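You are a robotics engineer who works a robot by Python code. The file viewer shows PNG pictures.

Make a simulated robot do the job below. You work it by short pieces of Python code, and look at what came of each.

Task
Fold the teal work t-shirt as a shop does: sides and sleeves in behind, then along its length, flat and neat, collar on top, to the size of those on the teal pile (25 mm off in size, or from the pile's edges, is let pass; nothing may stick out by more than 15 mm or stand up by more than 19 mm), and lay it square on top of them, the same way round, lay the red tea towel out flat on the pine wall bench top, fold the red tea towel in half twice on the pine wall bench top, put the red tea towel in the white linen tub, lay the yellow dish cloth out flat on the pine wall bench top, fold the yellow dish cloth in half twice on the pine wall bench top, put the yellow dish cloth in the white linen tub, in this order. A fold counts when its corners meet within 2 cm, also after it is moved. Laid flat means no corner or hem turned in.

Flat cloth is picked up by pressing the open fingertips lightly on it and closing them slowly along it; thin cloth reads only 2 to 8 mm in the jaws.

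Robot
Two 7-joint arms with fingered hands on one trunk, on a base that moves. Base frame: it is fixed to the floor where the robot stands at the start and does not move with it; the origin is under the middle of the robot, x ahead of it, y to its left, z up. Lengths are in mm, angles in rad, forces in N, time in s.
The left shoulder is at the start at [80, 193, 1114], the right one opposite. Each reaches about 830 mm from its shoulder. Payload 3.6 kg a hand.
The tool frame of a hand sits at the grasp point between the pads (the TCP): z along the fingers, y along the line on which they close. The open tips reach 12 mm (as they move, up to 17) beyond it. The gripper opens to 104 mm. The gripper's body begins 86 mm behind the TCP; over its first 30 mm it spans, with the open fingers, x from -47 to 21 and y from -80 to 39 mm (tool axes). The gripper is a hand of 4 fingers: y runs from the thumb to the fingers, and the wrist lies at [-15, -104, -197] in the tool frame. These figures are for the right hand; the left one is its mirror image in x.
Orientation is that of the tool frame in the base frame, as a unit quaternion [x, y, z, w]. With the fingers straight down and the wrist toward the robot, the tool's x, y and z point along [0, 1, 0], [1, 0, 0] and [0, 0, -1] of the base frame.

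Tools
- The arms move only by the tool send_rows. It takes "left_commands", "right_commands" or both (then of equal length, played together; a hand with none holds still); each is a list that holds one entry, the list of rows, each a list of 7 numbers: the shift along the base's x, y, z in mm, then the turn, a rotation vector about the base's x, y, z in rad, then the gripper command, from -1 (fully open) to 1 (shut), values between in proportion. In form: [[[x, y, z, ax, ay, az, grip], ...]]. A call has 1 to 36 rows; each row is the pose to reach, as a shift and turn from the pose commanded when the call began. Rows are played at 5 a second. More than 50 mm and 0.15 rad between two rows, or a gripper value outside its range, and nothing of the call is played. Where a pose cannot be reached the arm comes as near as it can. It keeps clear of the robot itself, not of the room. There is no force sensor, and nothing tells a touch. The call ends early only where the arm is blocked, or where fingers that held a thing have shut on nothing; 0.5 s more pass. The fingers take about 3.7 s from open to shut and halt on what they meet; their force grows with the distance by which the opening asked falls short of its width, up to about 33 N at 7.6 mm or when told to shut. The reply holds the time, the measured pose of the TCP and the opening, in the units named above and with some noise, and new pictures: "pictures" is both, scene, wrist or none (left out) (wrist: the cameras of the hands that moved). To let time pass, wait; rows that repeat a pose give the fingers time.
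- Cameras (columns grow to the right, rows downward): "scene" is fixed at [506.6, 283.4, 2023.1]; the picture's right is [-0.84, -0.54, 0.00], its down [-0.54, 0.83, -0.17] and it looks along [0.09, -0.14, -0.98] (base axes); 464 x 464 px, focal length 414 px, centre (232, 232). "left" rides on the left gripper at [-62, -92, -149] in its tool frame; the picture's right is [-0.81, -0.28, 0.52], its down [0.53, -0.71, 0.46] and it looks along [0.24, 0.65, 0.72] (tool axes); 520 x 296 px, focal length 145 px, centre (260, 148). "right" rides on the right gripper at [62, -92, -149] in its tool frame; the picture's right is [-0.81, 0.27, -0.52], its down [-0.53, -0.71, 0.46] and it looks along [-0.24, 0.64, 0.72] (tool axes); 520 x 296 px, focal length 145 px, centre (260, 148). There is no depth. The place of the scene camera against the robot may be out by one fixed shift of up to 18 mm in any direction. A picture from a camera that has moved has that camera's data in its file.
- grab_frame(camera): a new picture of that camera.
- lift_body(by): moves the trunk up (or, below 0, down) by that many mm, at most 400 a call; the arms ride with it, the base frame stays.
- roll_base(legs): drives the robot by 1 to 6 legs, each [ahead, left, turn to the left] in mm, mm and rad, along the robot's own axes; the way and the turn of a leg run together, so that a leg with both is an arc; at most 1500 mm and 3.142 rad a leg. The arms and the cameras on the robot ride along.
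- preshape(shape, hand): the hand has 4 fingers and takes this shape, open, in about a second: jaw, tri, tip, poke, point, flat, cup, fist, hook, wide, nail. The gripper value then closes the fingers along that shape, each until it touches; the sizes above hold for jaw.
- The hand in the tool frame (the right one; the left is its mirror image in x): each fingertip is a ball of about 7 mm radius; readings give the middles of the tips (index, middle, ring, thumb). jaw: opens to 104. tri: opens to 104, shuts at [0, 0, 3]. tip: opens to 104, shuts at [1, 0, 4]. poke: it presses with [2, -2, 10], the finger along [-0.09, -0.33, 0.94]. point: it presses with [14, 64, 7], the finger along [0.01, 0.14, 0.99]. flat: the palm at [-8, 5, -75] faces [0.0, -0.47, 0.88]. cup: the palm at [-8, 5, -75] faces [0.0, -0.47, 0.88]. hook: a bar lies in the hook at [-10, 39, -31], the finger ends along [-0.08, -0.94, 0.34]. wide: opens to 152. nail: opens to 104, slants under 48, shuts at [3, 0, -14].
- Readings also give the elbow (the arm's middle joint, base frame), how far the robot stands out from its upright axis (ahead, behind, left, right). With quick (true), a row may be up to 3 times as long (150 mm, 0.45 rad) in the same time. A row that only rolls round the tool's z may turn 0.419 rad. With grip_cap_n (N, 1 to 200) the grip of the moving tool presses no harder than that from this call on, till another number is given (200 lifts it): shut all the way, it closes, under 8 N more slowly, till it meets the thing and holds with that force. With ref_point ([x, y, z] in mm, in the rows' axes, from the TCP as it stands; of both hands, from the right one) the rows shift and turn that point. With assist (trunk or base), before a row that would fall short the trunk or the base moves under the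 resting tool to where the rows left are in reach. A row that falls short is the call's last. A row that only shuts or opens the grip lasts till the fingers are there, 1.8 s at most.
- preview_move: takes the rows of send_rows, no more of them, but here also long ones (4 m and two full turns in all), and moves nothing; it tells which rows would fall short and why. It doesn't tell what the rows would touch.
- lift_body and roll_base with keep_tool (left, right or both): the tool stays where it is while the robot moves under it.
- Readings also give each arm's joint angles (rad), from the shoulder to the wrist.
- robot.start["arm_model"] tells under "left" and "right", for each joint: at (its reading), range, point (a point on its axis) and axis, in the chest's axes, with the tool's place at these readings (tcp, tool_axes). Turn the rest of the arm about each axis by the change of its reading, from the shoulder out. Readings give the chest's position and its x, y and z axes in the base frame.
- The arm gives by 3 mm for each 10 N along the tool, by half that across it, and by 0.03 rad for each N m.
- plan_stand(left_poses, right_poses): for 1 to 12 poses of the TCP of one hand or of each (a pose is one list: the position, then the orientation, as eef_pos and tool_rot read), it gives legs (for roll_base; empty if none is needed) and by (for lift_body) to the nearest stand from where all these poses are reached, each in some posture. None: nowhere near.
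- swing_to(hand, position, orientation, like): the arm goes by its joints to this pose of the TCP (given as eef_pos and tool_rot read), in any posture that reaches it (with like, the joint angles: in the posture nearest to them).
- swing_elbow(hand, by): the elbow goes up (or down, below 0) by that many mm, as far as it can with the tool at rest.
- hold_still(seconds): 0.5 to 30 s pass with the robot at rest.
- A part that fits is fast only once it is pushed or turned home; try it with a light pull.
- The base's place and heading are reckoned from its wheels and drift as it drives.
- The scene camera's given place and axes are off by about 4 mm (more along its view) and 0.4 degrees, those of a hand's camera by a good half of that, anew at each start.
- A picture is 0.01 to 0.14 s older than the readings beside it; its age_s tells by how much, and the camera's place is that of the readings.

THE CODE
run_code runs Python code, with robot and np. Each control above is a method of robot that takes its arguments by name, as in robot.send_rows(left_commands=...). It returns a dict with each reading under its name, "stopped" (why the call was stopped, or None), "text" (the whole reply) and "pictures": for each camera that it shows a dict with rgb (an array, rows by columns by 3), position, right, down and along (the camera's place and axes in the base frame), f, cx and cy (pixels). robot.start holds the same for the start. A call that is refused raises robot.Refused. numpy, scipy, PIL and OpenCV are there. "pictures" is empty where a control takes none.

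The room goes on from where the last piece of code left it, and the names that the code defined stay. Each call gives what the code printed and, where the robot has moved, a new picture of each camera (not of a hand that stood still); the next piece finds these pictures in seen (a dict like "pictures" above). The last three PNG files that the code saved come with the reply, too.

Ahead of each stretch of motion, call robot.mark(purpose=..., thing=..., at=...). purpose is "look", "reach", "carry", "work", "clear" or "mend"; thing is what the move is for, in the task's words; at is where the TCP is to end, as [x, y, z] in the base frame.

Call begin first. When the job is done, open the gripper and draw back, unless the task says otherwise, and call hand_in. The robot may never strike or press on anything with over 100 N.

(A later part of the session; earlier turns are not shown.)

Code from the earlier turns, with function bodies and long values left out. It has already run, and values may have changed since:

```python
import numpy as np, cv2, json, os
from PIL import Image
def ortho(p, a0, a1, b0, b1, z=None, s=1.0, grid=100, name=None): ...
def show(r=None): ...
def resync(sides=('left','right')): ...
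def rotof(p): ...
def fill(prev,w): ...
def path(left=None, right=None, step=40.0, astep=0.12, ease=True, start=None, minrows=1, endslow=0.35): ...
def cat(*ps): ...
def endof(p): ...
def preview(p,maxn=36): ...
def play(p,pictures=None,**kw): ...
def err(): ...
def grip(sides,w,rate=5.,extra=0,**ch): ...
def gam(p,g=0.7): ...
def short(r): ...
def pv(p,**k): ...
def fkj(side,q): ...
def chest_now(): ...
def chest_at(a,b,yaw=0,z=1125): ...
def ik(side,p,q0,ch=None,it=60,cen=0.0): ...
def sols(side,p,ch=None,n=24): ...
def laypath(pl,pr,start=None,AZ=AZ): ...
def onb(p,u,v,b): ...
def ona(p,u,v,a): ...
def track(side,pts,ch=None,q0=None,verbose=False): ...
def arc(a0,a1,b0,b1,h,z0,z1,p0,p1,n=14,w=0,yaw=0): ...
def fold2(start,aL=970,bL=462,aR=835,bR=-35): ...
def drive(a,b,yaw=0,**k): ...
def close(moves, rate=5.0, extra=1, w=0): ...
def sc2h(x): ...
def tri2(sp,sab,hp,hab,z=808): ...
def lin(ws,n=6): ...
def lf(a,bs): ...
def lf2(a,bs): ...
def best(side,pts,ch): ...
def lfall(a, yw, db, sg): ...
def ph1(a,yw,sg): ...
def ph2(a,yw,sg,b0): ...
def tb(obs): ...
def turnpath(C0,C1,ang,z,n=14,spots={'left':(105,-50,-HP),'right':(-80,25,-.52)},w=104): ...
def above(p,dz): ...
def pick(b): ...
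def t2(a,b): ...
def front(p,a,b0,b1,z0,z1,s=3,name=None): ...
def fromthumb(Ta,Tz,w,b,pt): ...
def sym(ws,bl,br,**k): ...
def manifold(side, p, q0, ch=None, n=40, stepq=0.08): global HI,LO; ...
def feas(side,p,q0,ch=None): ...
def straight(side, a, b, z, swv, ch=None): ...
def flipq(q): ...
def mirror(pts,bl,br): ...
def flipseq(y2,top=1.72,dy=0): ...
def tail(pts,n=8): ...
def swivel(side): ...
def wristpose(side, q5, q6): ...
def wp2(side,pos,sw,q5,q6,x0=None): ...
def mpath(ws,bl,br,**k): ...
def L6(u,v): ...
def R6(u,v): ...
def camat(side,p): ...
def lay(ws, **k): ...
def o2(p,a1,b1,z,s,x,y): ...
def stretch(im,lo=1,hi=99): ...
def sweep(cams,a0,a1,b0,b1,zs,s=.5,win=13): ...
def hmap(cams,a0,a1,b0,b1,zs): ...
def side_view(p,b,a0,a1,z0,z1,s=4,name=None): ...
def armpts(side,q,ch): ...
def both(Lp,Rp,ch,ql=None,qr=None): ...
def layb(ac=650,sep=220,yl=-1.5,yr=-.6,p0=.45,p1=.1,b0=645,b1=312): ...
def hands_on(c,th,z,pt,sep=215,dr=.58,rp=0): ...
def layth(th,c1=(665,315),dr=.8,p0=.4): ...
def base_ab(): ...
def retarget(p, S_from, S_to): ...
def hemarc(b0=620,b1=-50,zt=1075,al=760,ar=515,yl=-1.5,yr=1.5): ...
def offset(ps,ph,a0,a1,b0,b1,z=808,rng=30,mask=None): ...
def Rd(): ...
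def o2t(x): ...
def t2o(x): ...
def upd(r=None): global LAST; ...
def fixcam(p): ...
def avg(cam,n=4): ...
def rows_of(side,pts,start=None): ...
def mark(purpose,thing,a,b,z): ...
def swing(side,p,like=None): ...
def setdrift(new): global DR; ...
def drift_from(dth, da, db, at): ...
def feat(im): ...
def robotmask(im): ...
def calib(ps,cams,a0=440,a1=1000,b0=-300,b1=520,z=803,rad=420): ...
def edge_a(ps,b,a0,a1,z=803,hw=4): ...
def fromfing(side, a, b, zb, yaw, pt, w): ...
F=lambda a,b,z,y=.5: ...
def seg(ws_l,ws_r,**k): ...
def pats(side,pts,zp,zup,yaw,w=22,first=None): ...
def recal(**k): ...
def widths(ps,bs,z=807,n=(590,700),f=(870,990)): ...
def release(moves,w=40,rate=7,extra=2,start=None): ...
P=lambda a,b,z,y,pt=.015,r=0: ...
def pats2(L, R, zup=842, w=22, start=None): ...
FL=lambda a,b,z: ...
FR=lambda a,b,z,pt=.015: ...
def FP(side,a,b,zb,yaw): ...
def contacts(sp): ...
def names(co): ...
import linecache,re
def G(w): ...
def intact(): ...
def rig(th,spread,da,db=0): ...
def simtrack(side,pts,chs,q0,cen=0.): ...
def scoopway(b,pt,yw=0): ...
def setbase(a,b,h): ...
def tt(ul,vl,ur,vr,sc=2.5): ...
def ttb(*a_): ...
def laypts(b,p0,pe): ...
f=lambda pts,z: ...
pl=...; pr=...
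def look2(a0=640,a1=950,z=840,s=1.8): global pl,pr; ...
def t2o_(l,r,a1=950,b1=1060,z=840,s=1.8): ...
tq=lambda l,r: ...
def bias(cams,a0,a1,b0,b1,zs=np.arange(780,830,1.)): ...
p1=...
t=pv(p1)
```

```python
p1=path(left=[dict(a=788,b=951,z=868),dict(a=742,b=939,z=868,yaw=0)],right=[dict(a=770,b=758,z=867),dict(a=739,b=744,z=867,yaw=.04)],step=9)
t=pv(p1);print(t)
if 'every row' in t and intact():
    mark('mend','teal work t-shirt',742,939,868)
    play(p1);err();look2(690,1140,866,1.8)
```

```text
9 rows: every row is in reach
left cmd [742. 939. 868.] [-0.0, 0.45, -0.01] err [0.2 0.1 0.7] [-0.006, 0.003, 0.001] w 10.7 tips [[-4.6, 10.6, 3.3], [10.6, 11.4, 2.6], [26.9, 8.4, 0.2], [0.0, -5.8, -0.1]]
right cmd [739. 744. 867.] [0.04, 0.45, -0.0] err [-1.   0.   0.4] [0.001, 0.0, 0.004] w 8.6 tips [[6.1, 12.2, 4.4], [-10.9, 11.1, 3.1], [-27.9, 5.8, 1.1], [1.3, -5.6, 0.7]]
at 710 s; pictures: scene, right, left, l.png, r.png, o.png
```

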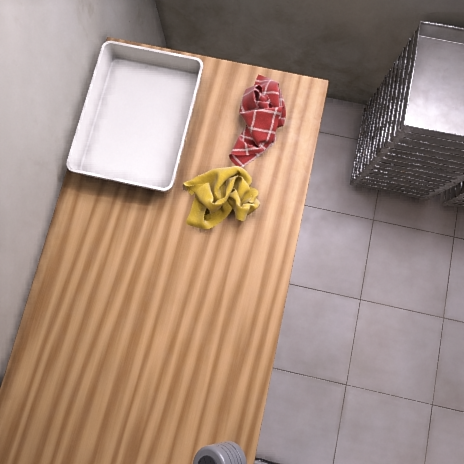

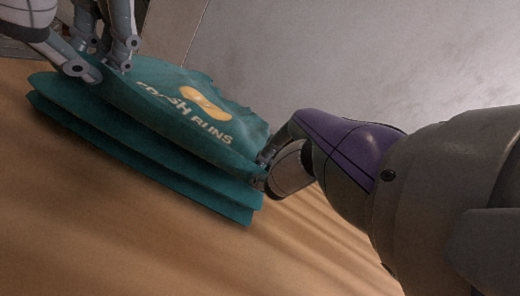

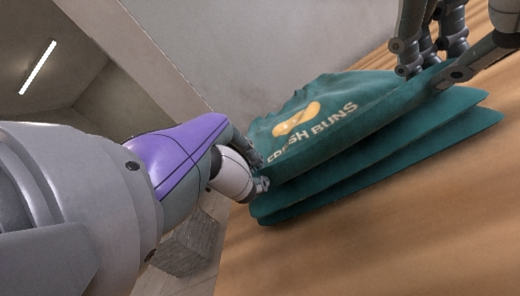

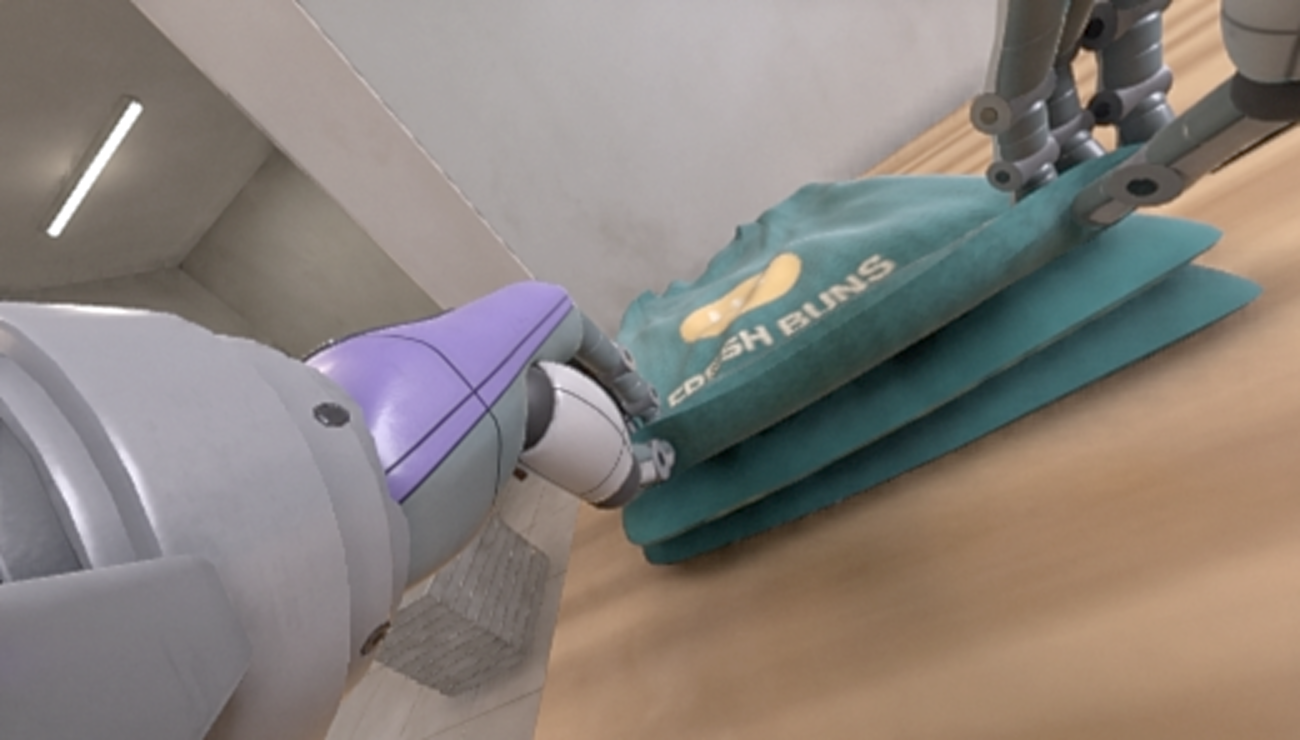

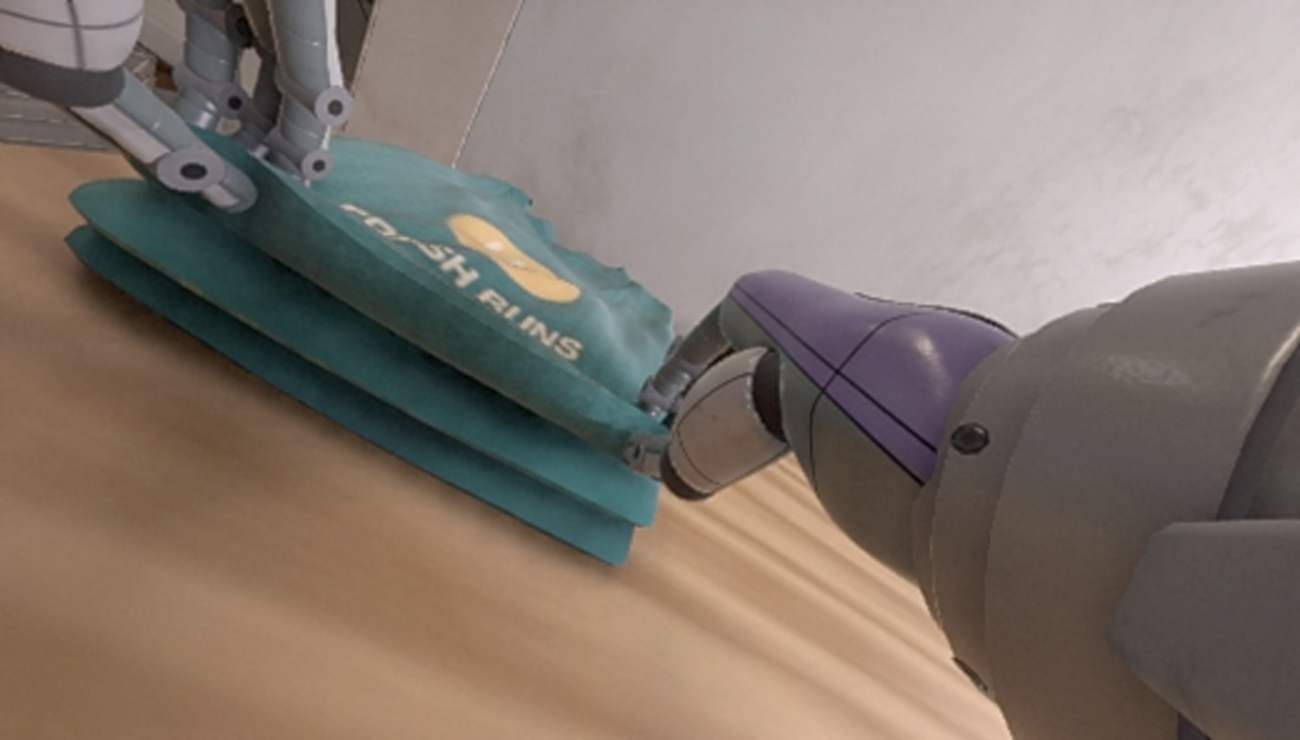

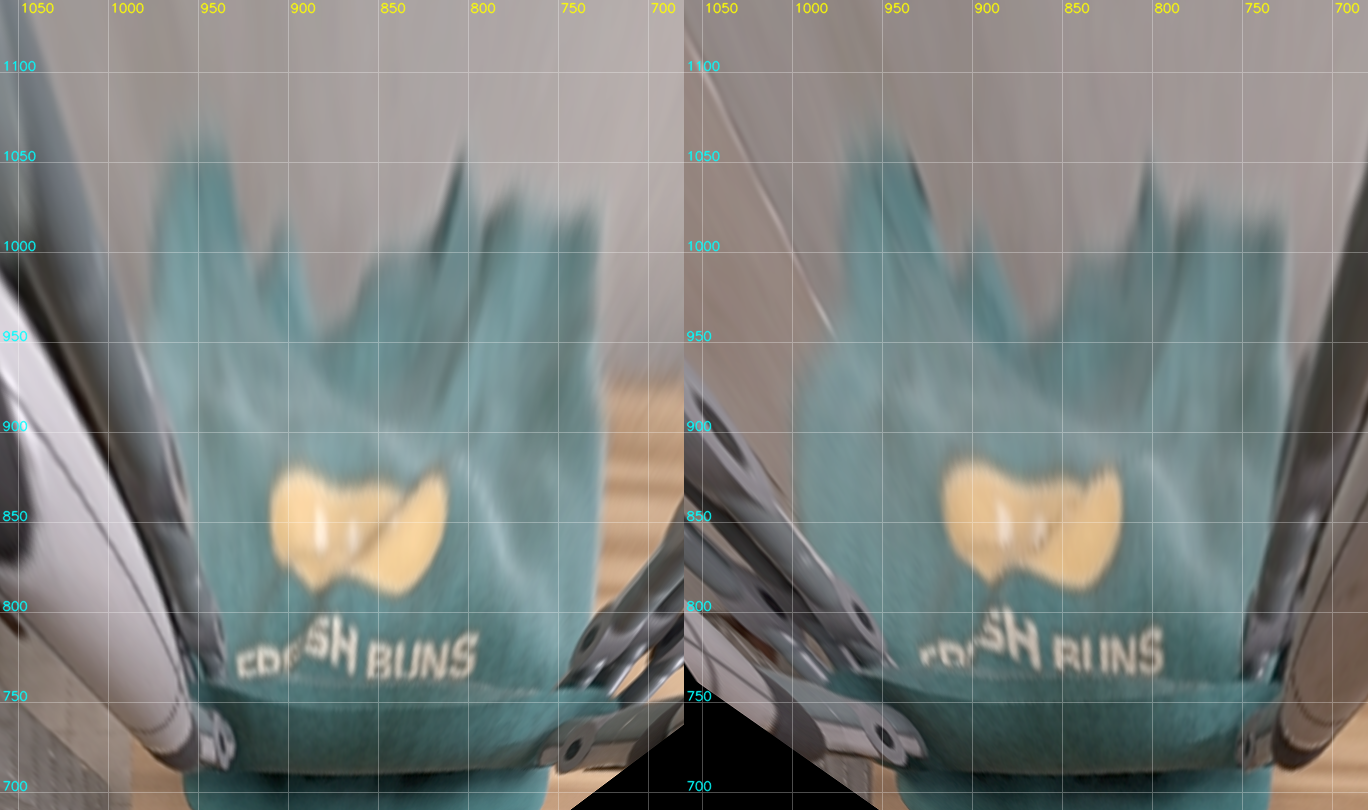

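```python
p0=path(left=[dict(a=742,z=860)],right=[dict(a=740,z=859.5)],step=6)
p1=release({'left':dict(a=728,z=862),'right':dict(a=726,z=861)},w=38,rate=7,extra=1,start=endof(p0))
p2=path(left=[dict(a=726,z=895,pitch=.4),dict(a=780,b=945,z=935,pitch=.2),dict(a=830,b=950,z=955,pitch=.05,w=30)],right=[dict(a=724,z=895,pitch=.4),dict(a=780,b=752,z=935,pitch=.2),dict(a=830,b=755,z=955,pitch=.05,w=30,yaw=0)],start=endof(p1),step=35)
t=pv(cat(p0,p1,p2));print(t)
if 'every row' in t and intact():
    mark('clear','teal work t-shirt',830,950,955)
    play(cat(p0,p1,p2));show();look2(680,1120,858,1.8)
    hmap([pl,pr],720,1080,710,1010,np.arange(835,900,1.))
```

```text
17 rows: right hand would fall short: row 12 (row 12: joint 4 at its end (1 is at the shoulder); short by 19.0 mm and 0.035 rad; another posture of the arm reaches the last pose; with assist the robot looks for a place from which the rows
at 710 s; pictures: scene
```

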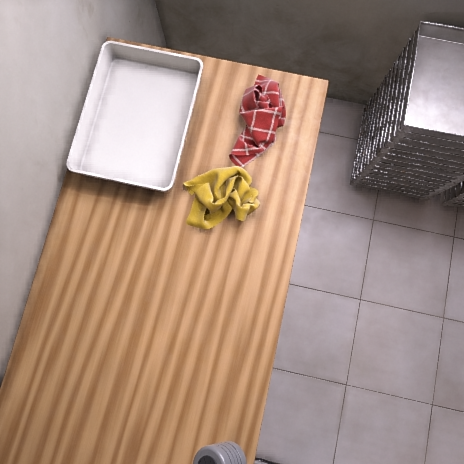

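```python
p1=release({'left':dict(a=730,z=862,pitch=.38),'right':dict(a=728,z=861,pitch=.38)},w=38,rate=7,extra=1,start=endof(p0))
p2=path(left=[dict(a=735,z=890,pitch=.22),dict(a=785,b=945,z=930,pitch=.12),dict(a=830,b=950,z=955,pitch=.05,w=30)],right=[dict(a=733,z=890,pitch=.22),dict(a=785,b=750,z=930,pitch=.12),dict(a=830,b=755,z=955,pitch=.05,w=30,yaw=0)],start=endof(p1),step=35)
t=pv(cat(p0,p1,p2));print(t)
if 'every row' in t and intact():
    mark('clear','teal work t-shirt',830,950,955)
    play(cat(p0,p1,p2));show();look2(680,1120,858,1.8)
    hmap([pl,pr],720,1080,710,1010,np.arange(835,900,1.))
```

```text
17 rows: every row is in reach
left abz [829.7 949.3 955.4] w 29.4 y [1.0, -0.0, 0.05] z [0.05, -0.01, -1.0] q [1.78, 0.67, -1.19, 2.0, 0.77, -1.58, 1.18] elb [ 606.5 1224.3 1076. ]
right abz [828.8 754.7 955. ] w 30.2 y [1.0, 0.0, 0.05] z [0.05, -0.0, -1.0] q [1.88, 0.73, -1.31, 2.01, 0.82, -1.5, 1.22] elb [ 597.5  479.8 1100. ]
base ab [278.2 856.1] head -0.007 chest [ 334.5  859.8 1155.7] travel [-380.0, 156.0] t 713.6 stopped None
   b 1000  980  960  940  920  900  880  860  840  820  800  780  760  740  720
1070  848  856  855  873  844  843  842  842  842  873  874  861  860  871  841
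1050  865  858  866  876  857  857  847  848  856  857  859  874  874  873  875
1030  872  863  890  889  862  862  862  864  871  866  866  860  887  886  857
1010  872  866  863  899  899  890  887  883  846  849  853  857  855  899  864
 990    .  870  859  859  855  850  843  898  846  850  855  856  854  873  870
 970    .    .  860  858  855  853  850  879  849  850  853  854  852  851    .
 950  873    .  857  860  858  856  854  847  849  853  855  850  845  851  846
 930    .  872  864  863  859  860  860  859  854  854  855  855  853  856  850
 910    .    .  884  868  866  863  865  863  860  855  857  854  853  854  855
 890  868  872  835  870  872  869  835  835  839  862  861  858  857  857  862
 870  865  875  873  871  873  869  864  867  862  864  866  859  859  859    .
 850  864    .  874  872  871  875  865  864  870  869  869  861  860  856    .
 830    .  835  873  872  872  872  868  868  869  868  872  866  863  859  852
 810  865  873  877  872  872  872  863  859  866  868  869  868  864  860  857
 790  865  876  878  876  839  871  873  868  862  860  862  865  860  855  838
 770    .    .    .  872  872  871  871  865  861  861  863  861  854  852  839
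 750    .    .    .  873  872  870  864  862  861  861  862  859  854    .    .
 730    .  835  856  877  868  867  863  862  862  861  861  859    .  855    .
at 714 s; pictures: scene, right, left, l.png, r.png, o.png
```

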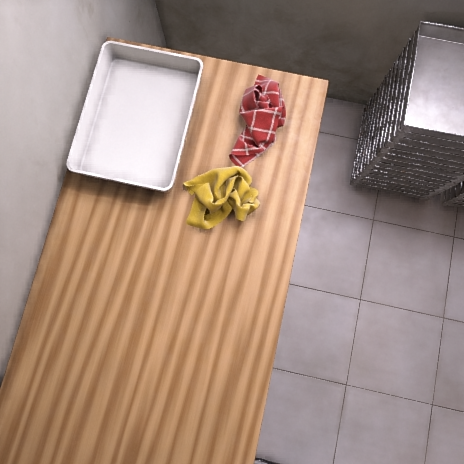

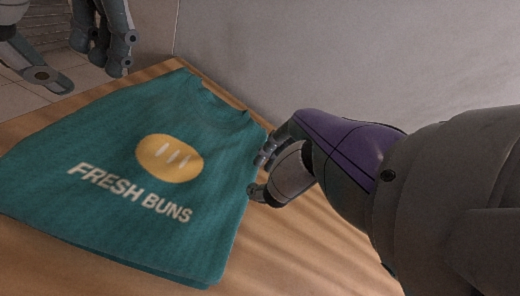

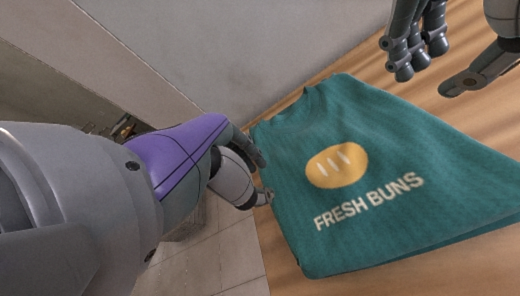

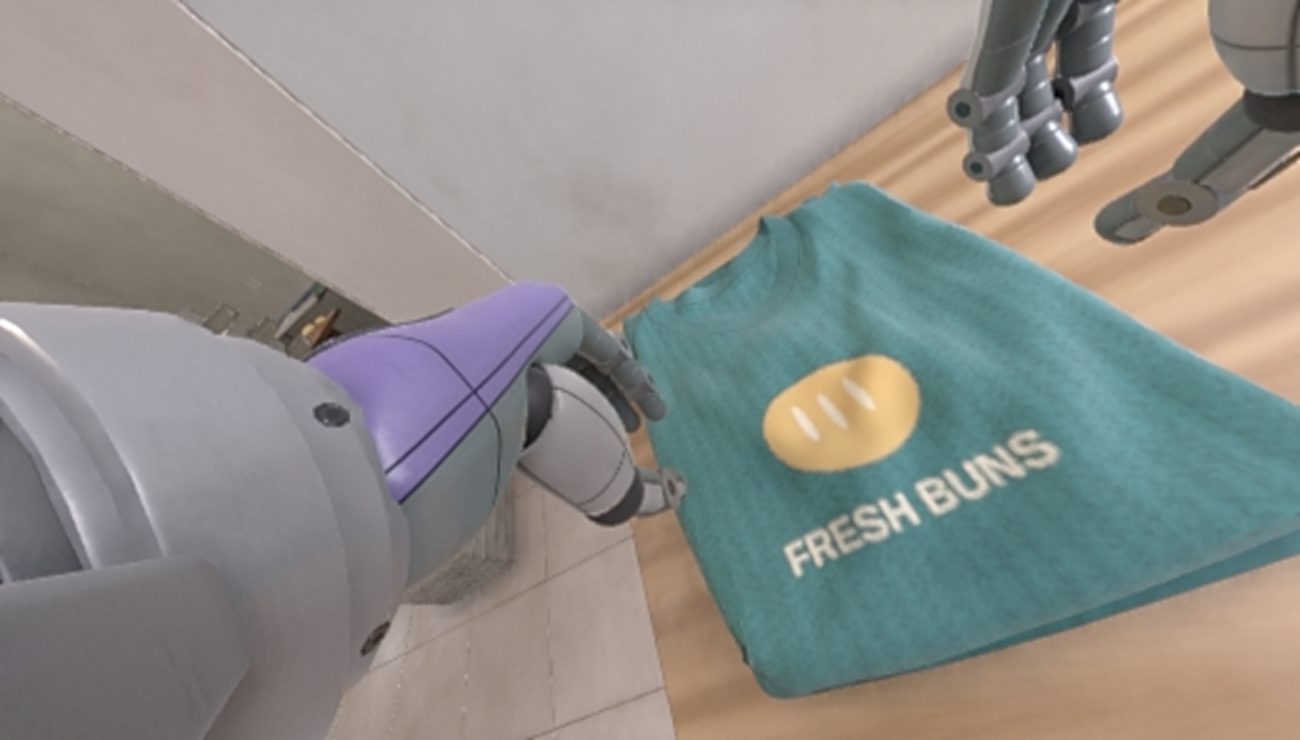

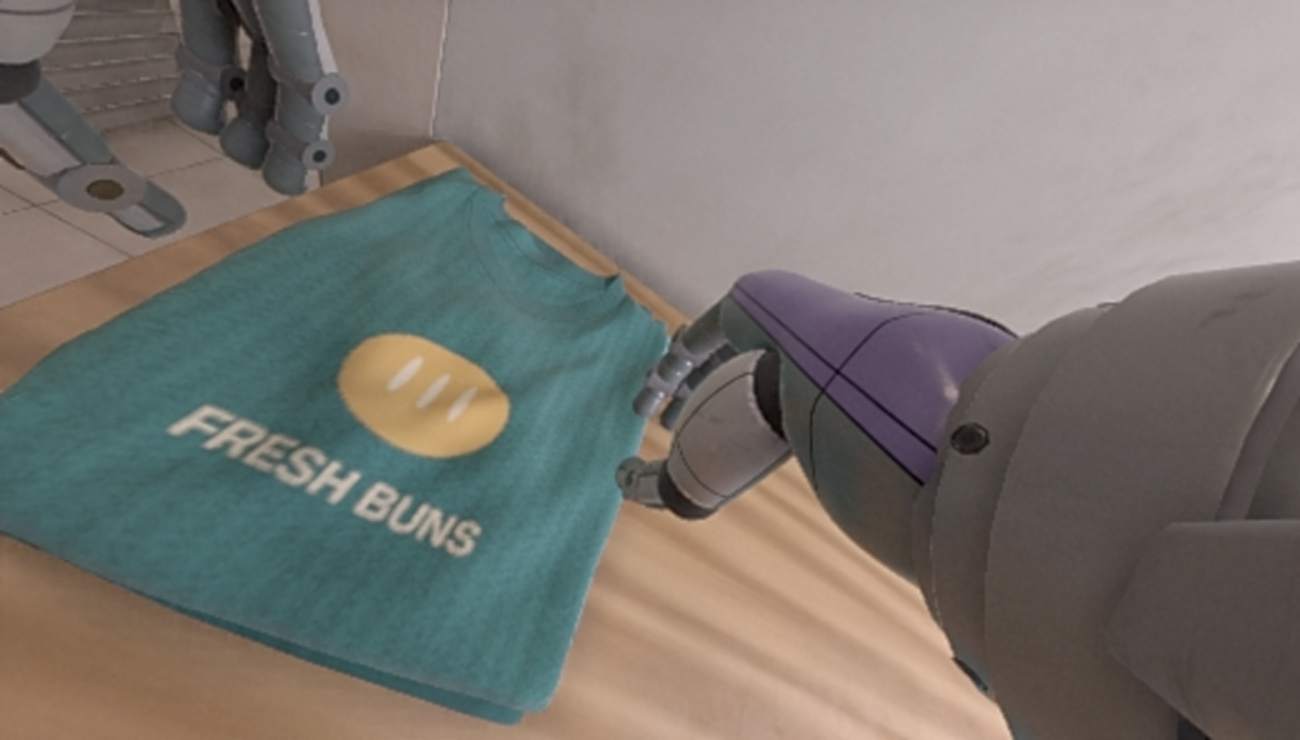

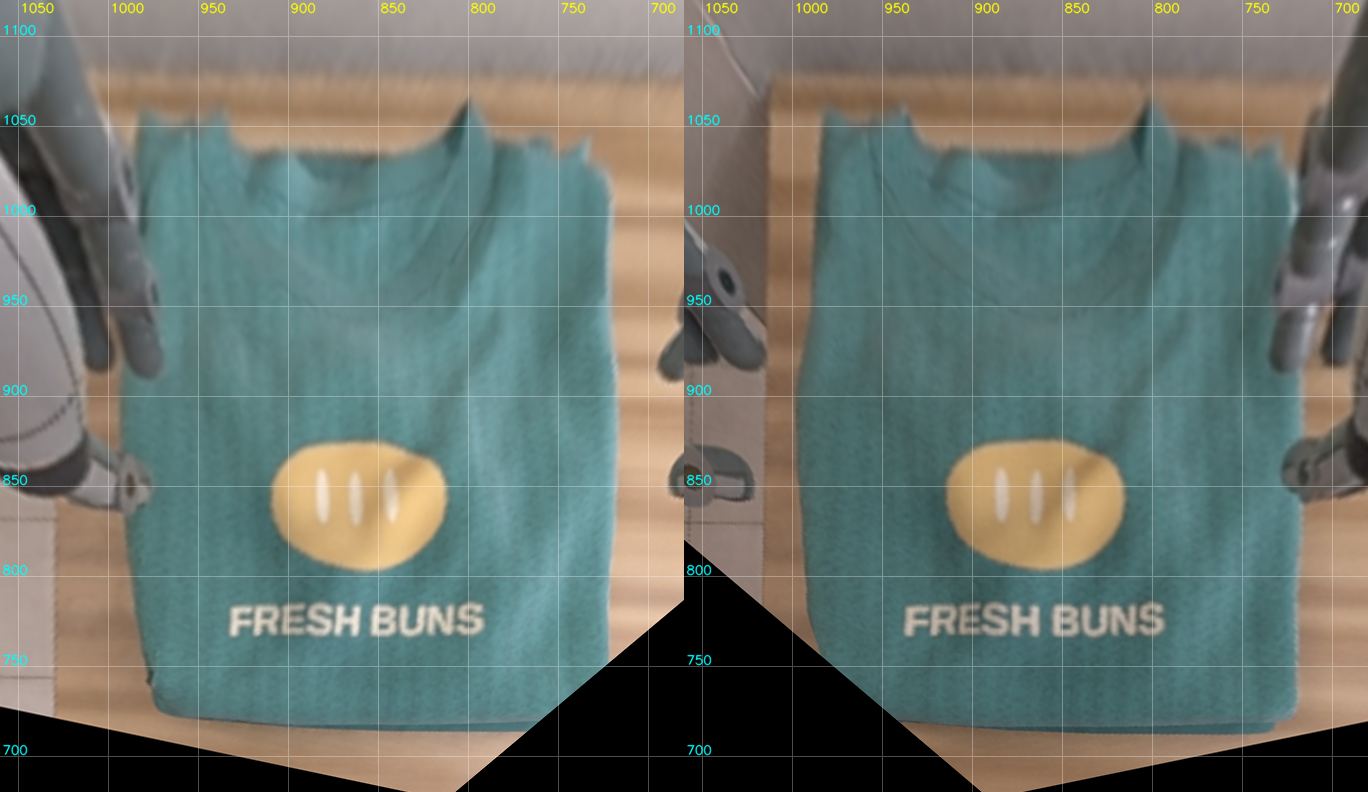

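```python
p1=pats2([(765,942,859,0),(852,945,859,0)],[(765,757,856.5,0),(850,758,857,0)],zup=848,w=36)
t=pv(p1);print(t,p1['left'][:,2].round())
if 'every row' in t and intact():
    mark('work','teal work t-shirt',852,945,859)
    play(p1)
    p2=path(left=[dict(a=930,b=945,z=935,pitch=.02,w=30)],right=[dict(a=930,b=757,z=935,pitch=.02,w=30)],step=35)
    play(p2);show();look2(800,1120,853,1.8)
    hmap([pl,pr],820,1080,710,1010,np.arange(835,900,1.))
```

```text
13 rows: every row is in reach [934. 913. 892. 876. 859. 859. 892. 892. 892. 876. 859. 859. 892.]
left abz [930.1 945.2 935.7] w 29.4 y [1.0, -0.0, 0.02] z [0.02, -0.0, -1.0] q [1.83, 0.5, -1.23, 1.5, 0.79, -1.37, 0.95] elb [ 633.3 1175.4 1082. ]
right abz [928.8 757.1 935.7] w 29.9 y [1.0, 0.0, 0.02] z [0.02, 0.0, -1.0] q [1.89, 0.54, -1.33, 1.52, 0.85, -1.3, 0.97] elb [ 626.9  528.3 1098. ]
base ab [278.2 856.1] head -0.007 chest [ 334.2  859.7 1156.7] travel [-380.0, 156.0] t 718.3 stopped None
   b 1000  980  960  940  920  900  880  860  840  820  800  780  760  740  720
1070    .    .  857  858  891  869  891  868  867  890  889  889  888  835  871
1050    .    .  865  864  850  848  891  891  890  861  860  893  849  840    .
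1030    .    .    .  897  865  864  869  871  873  868  866  863  861  860  867
1010    .    .  868  899  858  899  899  894  849  847  852  856  856  872  874
 990  849  856  861  861  858  851  845  845  842  846  856  856  853  884  839
 970  856  861  864  860  860  856  847  847  847  850  855  853  850  862  857
 950  867    .  862  861  861  859  855  851  851  854  856  851  851  851    .
 930  884  899  865  866  862  863  861  860  855  854  855  854  850  853  845
 910  865  870  869  868  867  866  867  865  861  858  856  852  849  850  847
 890  870  871  869  869  872  870  868  864  863  861  859  852  849  850  852
 870    .    .  865  868  869  869  867  866  865  867  864  854  850  849  846
 850    .    .  864  867  871  875  868  866  869  869  866  857  849    .    .
 830    .    .    .    .  872  876  869  868  869  867  867  860    .    .    .
at 718 s; pictures: scene, right, left, l.png, r.png, o.png
```

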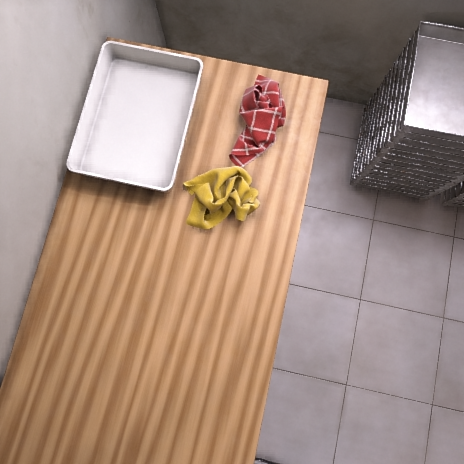

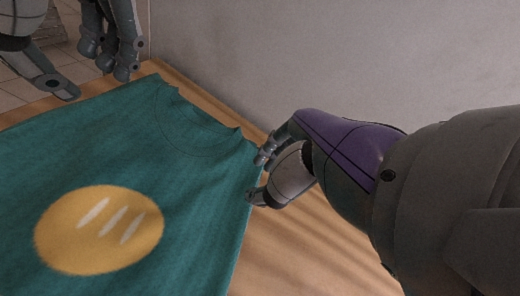

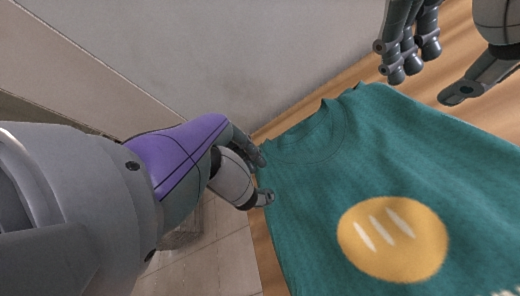

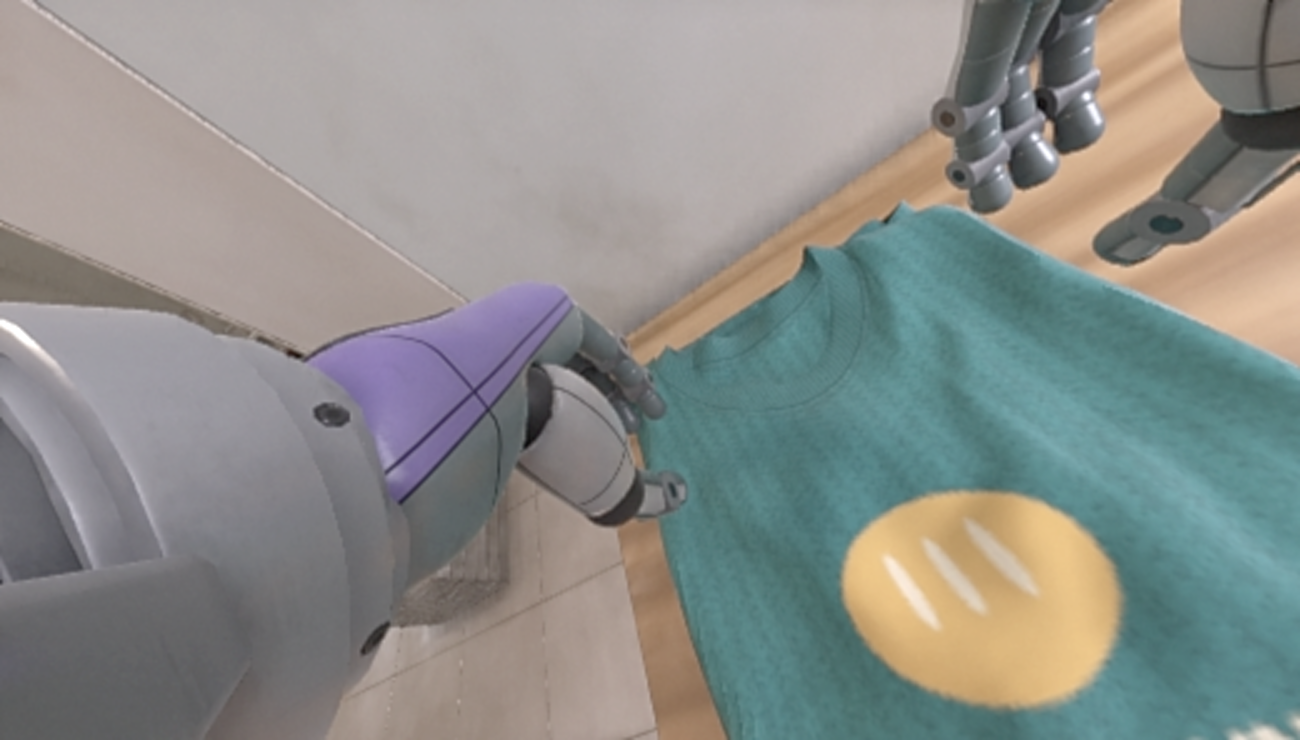

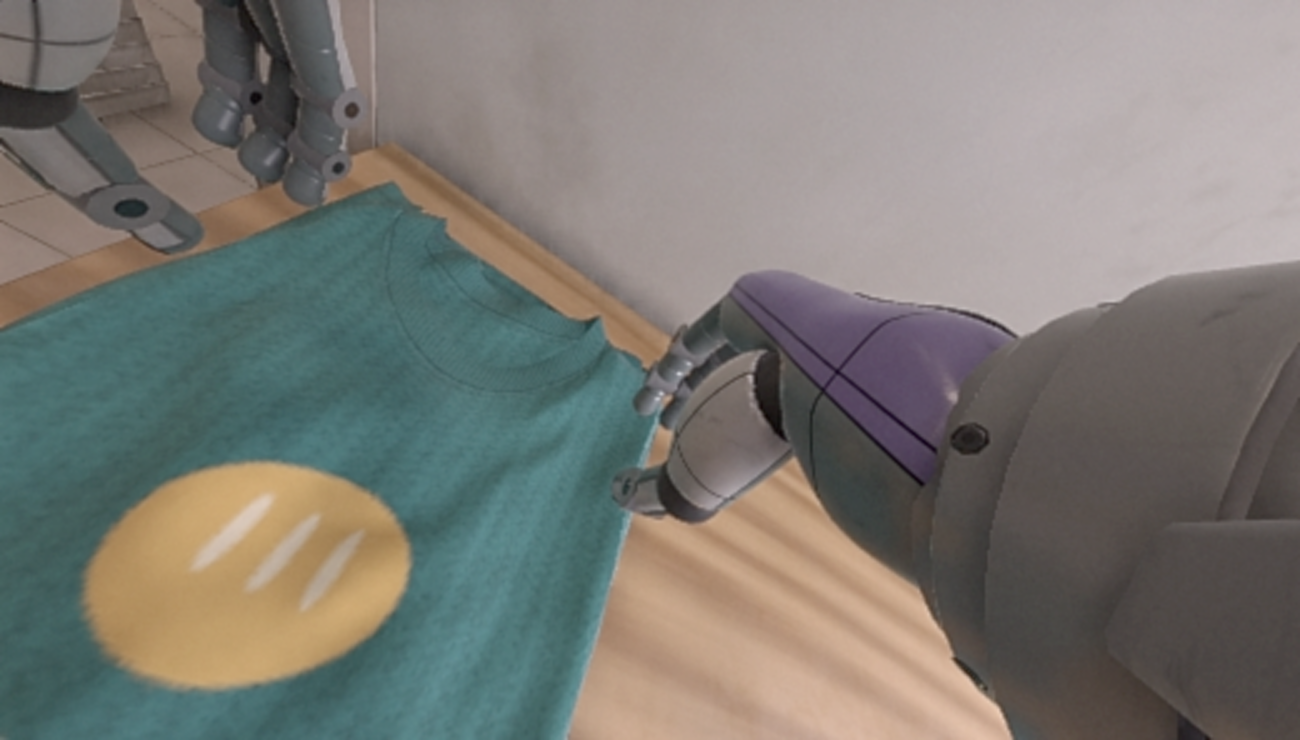

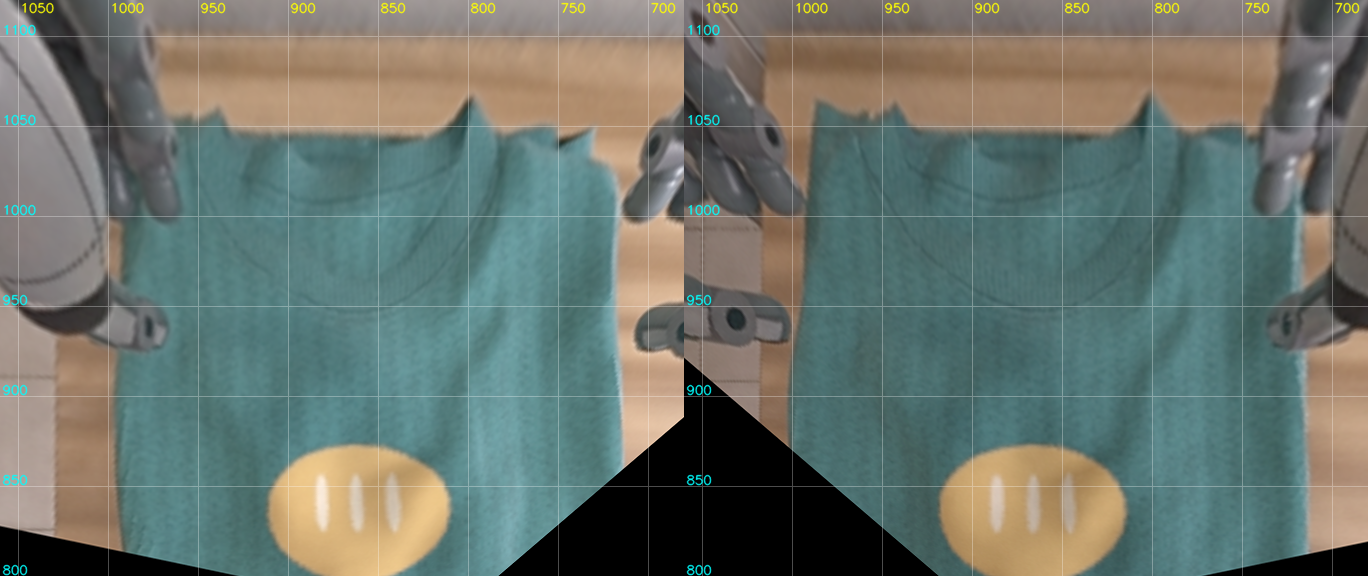

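```python
p1=pats2([(1020,945,858.5,0),(912,932,858.5,0)],[(848,822,857,0),(1034,797,855.5,0,.06)],zup=850,w=36)
st_=endof(p1)
p2=pats2([(838,888,858,0),(772,897,858,0)],None,zup=848,w=36,start=st_)
pR=path(right=[dict(a=960,b=700,z=935,pitch=.03),dict(a=860,b=690,z=950,pitch=.03)],start=st_,step=46,minrows=len(p2['left']),ease=False)
p2['right']=pR['right'][:len(p2['left'])]
t=pv(cat(p1,p2));print(t)
if 'every row' in t and intact():
    mark('work','teal work t-shirt',772,897,858)
    play(cat(p1,p2))
    p3=path(left=[dict(a=835,b=950,z=950,pitch=.03,w=30)],right=[dict(a=835,b=750,z=950,pitch=.03,w=30)],step=35)
    play(p3);show();look2(680,1120,856,1.8)
    hmap([pl,pr],720,1080,710,1010,np.arange(838,885,1.))
```

```text
28 rows: every row is in reach
left abz [834.8 949.8 950.2] w 29.1 y [1.0, -0.0, 0.03] z [0.03, -0.0, -1.0] q [1.78, 0.66, -1.2, 1.96, 0.78, -1.57, 1.16] elb [ 607.4 1220.9 1077. ]
right abz [833.3 749.9 950.4] w 29.9 y [1.0, -0.0, 0.03] z [0.03, -0.0, -1.0] q [1.89, 0.73, -1.33, 1.98, 0.84, -1.48, 1.2] elb [ 596.9  477.9 1103. ]
base ab [278.3 856. ] head -0.007 chest [ 334.4  859.6 1156.1] travel [-380.0, 156.0] t 726.0 stopped None
   b 1000  980  960  940  920  900  880  860  840  820  800  780  760  740  720
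1070  848  861  848  856  844  843  843  842  842  874  849  848  873  872  859
1050  867  857  861  859  858  858  848  857  857  855  851  847  875  874  873
1030  872  861  869  883  862  862  864  871  872  860  884  853  884  884  884
1010  866  865  859  859  855  884  884  884  846  843  848  850  853  860  859
 990    .  873  861  859  852  852  844  847  846  847  853  854  852  868  864
 970    .    .  864  859  857  857  850  847  849  849  852  853  852  872    .
 950  874    .  858  860  856  856  851  846  848  853  855  852  852  853    .
 930    .    .  863  862  859  860  862  859  853  854  856  856  853  854  848
 910    .    .    .  867  864  865  864  865  860  854  859  854  853  855  853
 890  866  867  864  867  867  870  865  838  862  858  856  854  851  853  846
 870  863  869  865  865  869  864  860  864  859  857  863  857  853  854  865
 850  863    .  867  867  866  869  863  863  866  864  867  859  855  853    .
 830  859  866  869  868  866  866  865  866  867  863  869  862  858  855  846
 810  863  868  872  867  866  865  865  860  861  863  868  864  857  857  853
 790  858  870  872  869  867  865  869  866  860  860  862  860  855  857  840
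 770    .    .    .  870  869  867  868  864  860  860  863  859  854  852  841
 750    .    .  865  876  866  866  863  861  859  859  862  858    .    .    .
 730    .    .  840  870  864  863  863  859  859  860  861  858    .    .    .
at 726 s; pictures: scene, right, left, l.png, r.png, o.png
```

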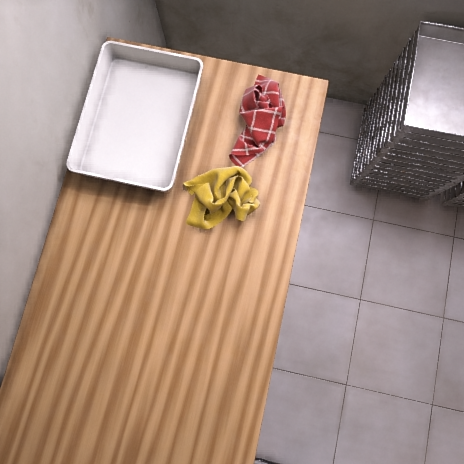

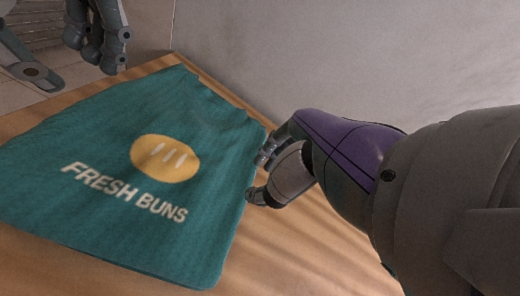

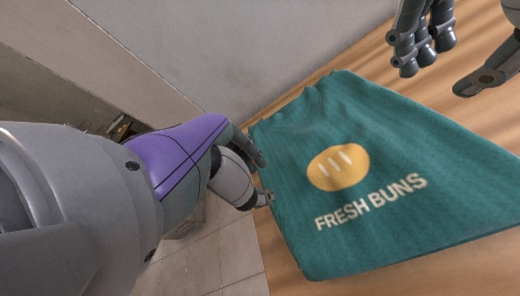

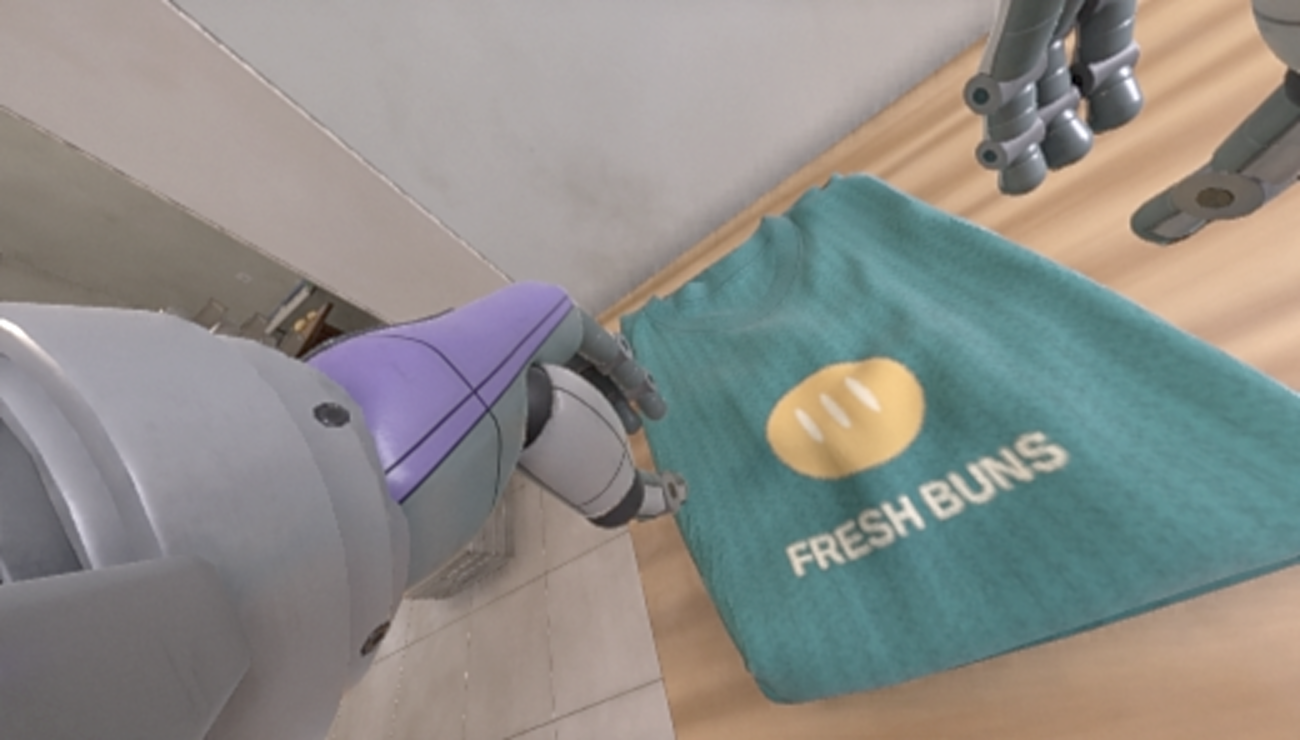

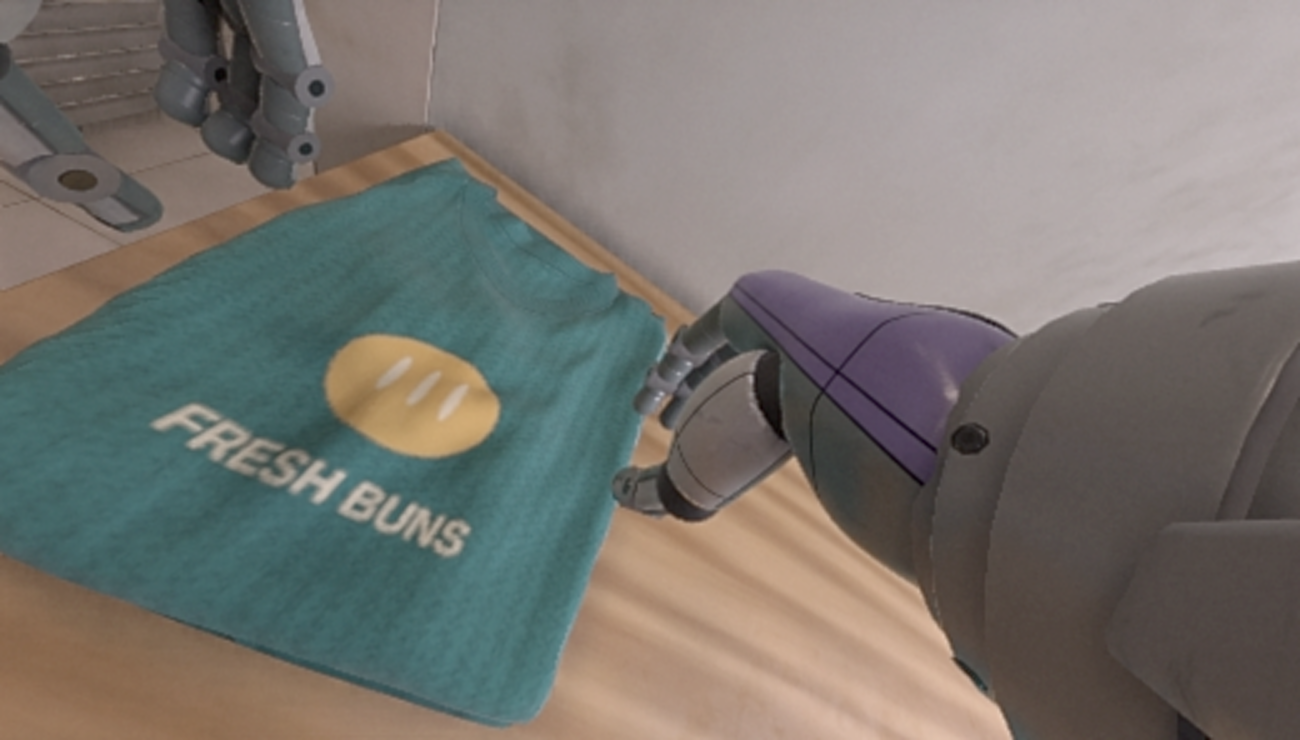

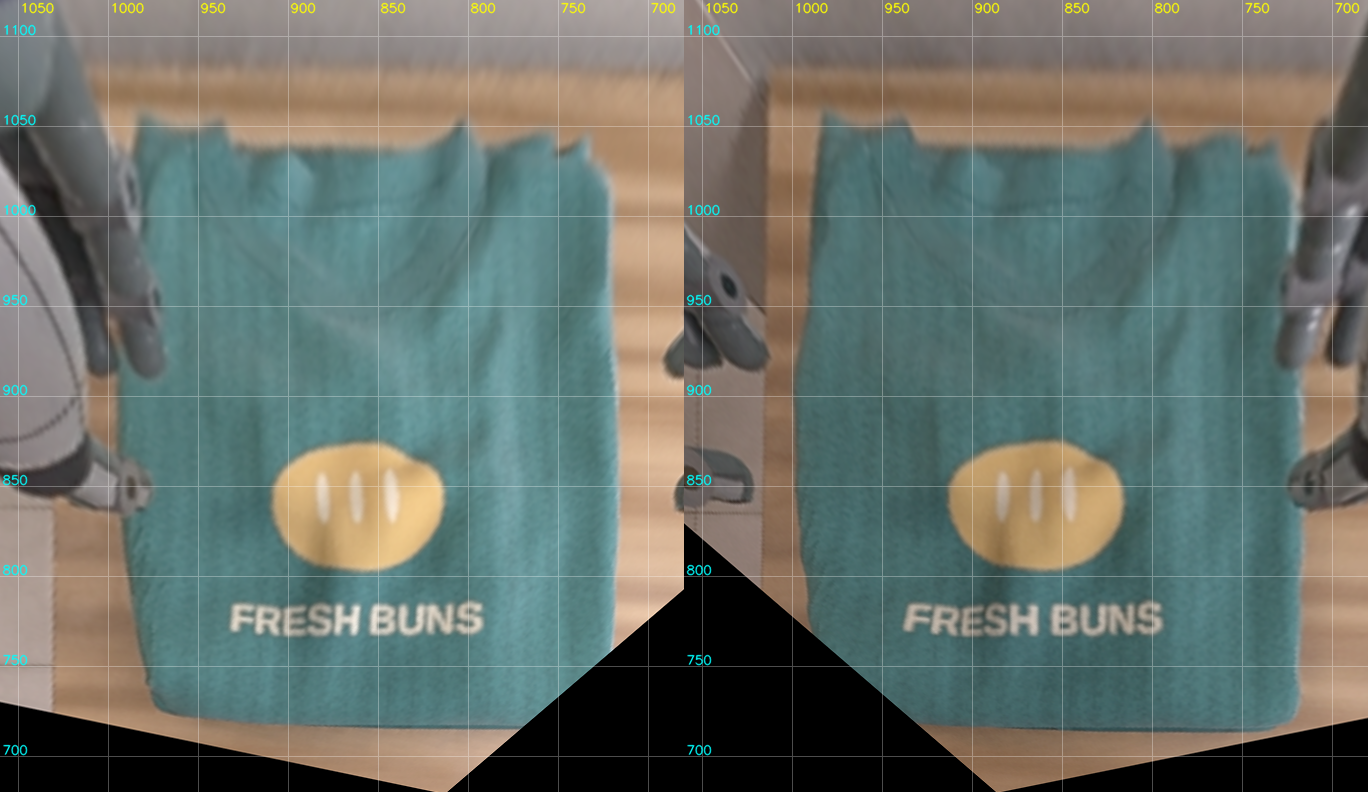

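```python
p1=pats2([(812,952,857.5,0),(762,938,857.5,0,.05)],None,zup=846,w=24)
p3=path(left=[dict(a=800,b=965,z=940,pitch=.03,w=30)],step=35,start=endof(p1))
t=pv(cat(p1,p3));print(t)
if 'every row' in t and intact():
    mark('work','teal work t-shirt',762,938,858)
    play(cat(p1,p3));pl=avg('left',5);pr=avg('right',5)
    hmap([pl,pr],720,920,830,1010,np.arange(838,885,1.))
    LSH,RSH=pl,pr
ps=avg('scene',16)
ortho(gam(ps,.8),480,850,-680,-80,z=815,s=2.4,grid=50,name='o.png')
```

```text
16 rows: every row is in reach
   b 1000  980  960  940  920  900  880  860  840
 910    .    .  865  868  864  863  863  864  860
 890  855  866  866  865  866  866  838  847  861
 870  862  867  865  864  867  854  856  860  859
 850  861  867  865  864  866  868  862  863  865
 830  861  865  868  867  866  865  864  866  868
 810    .    .  873  870    .  864  864  863  857
 790    .    .  873  869  867  866  868  866  861
 770    .    .    .  870  869  867  868  864  860
 750    .    .  858  869  867  866    .  861  859
 730    .    .    .  862    .  865  862  861  860
at 730 s; pictures: scene, left, o.png
```

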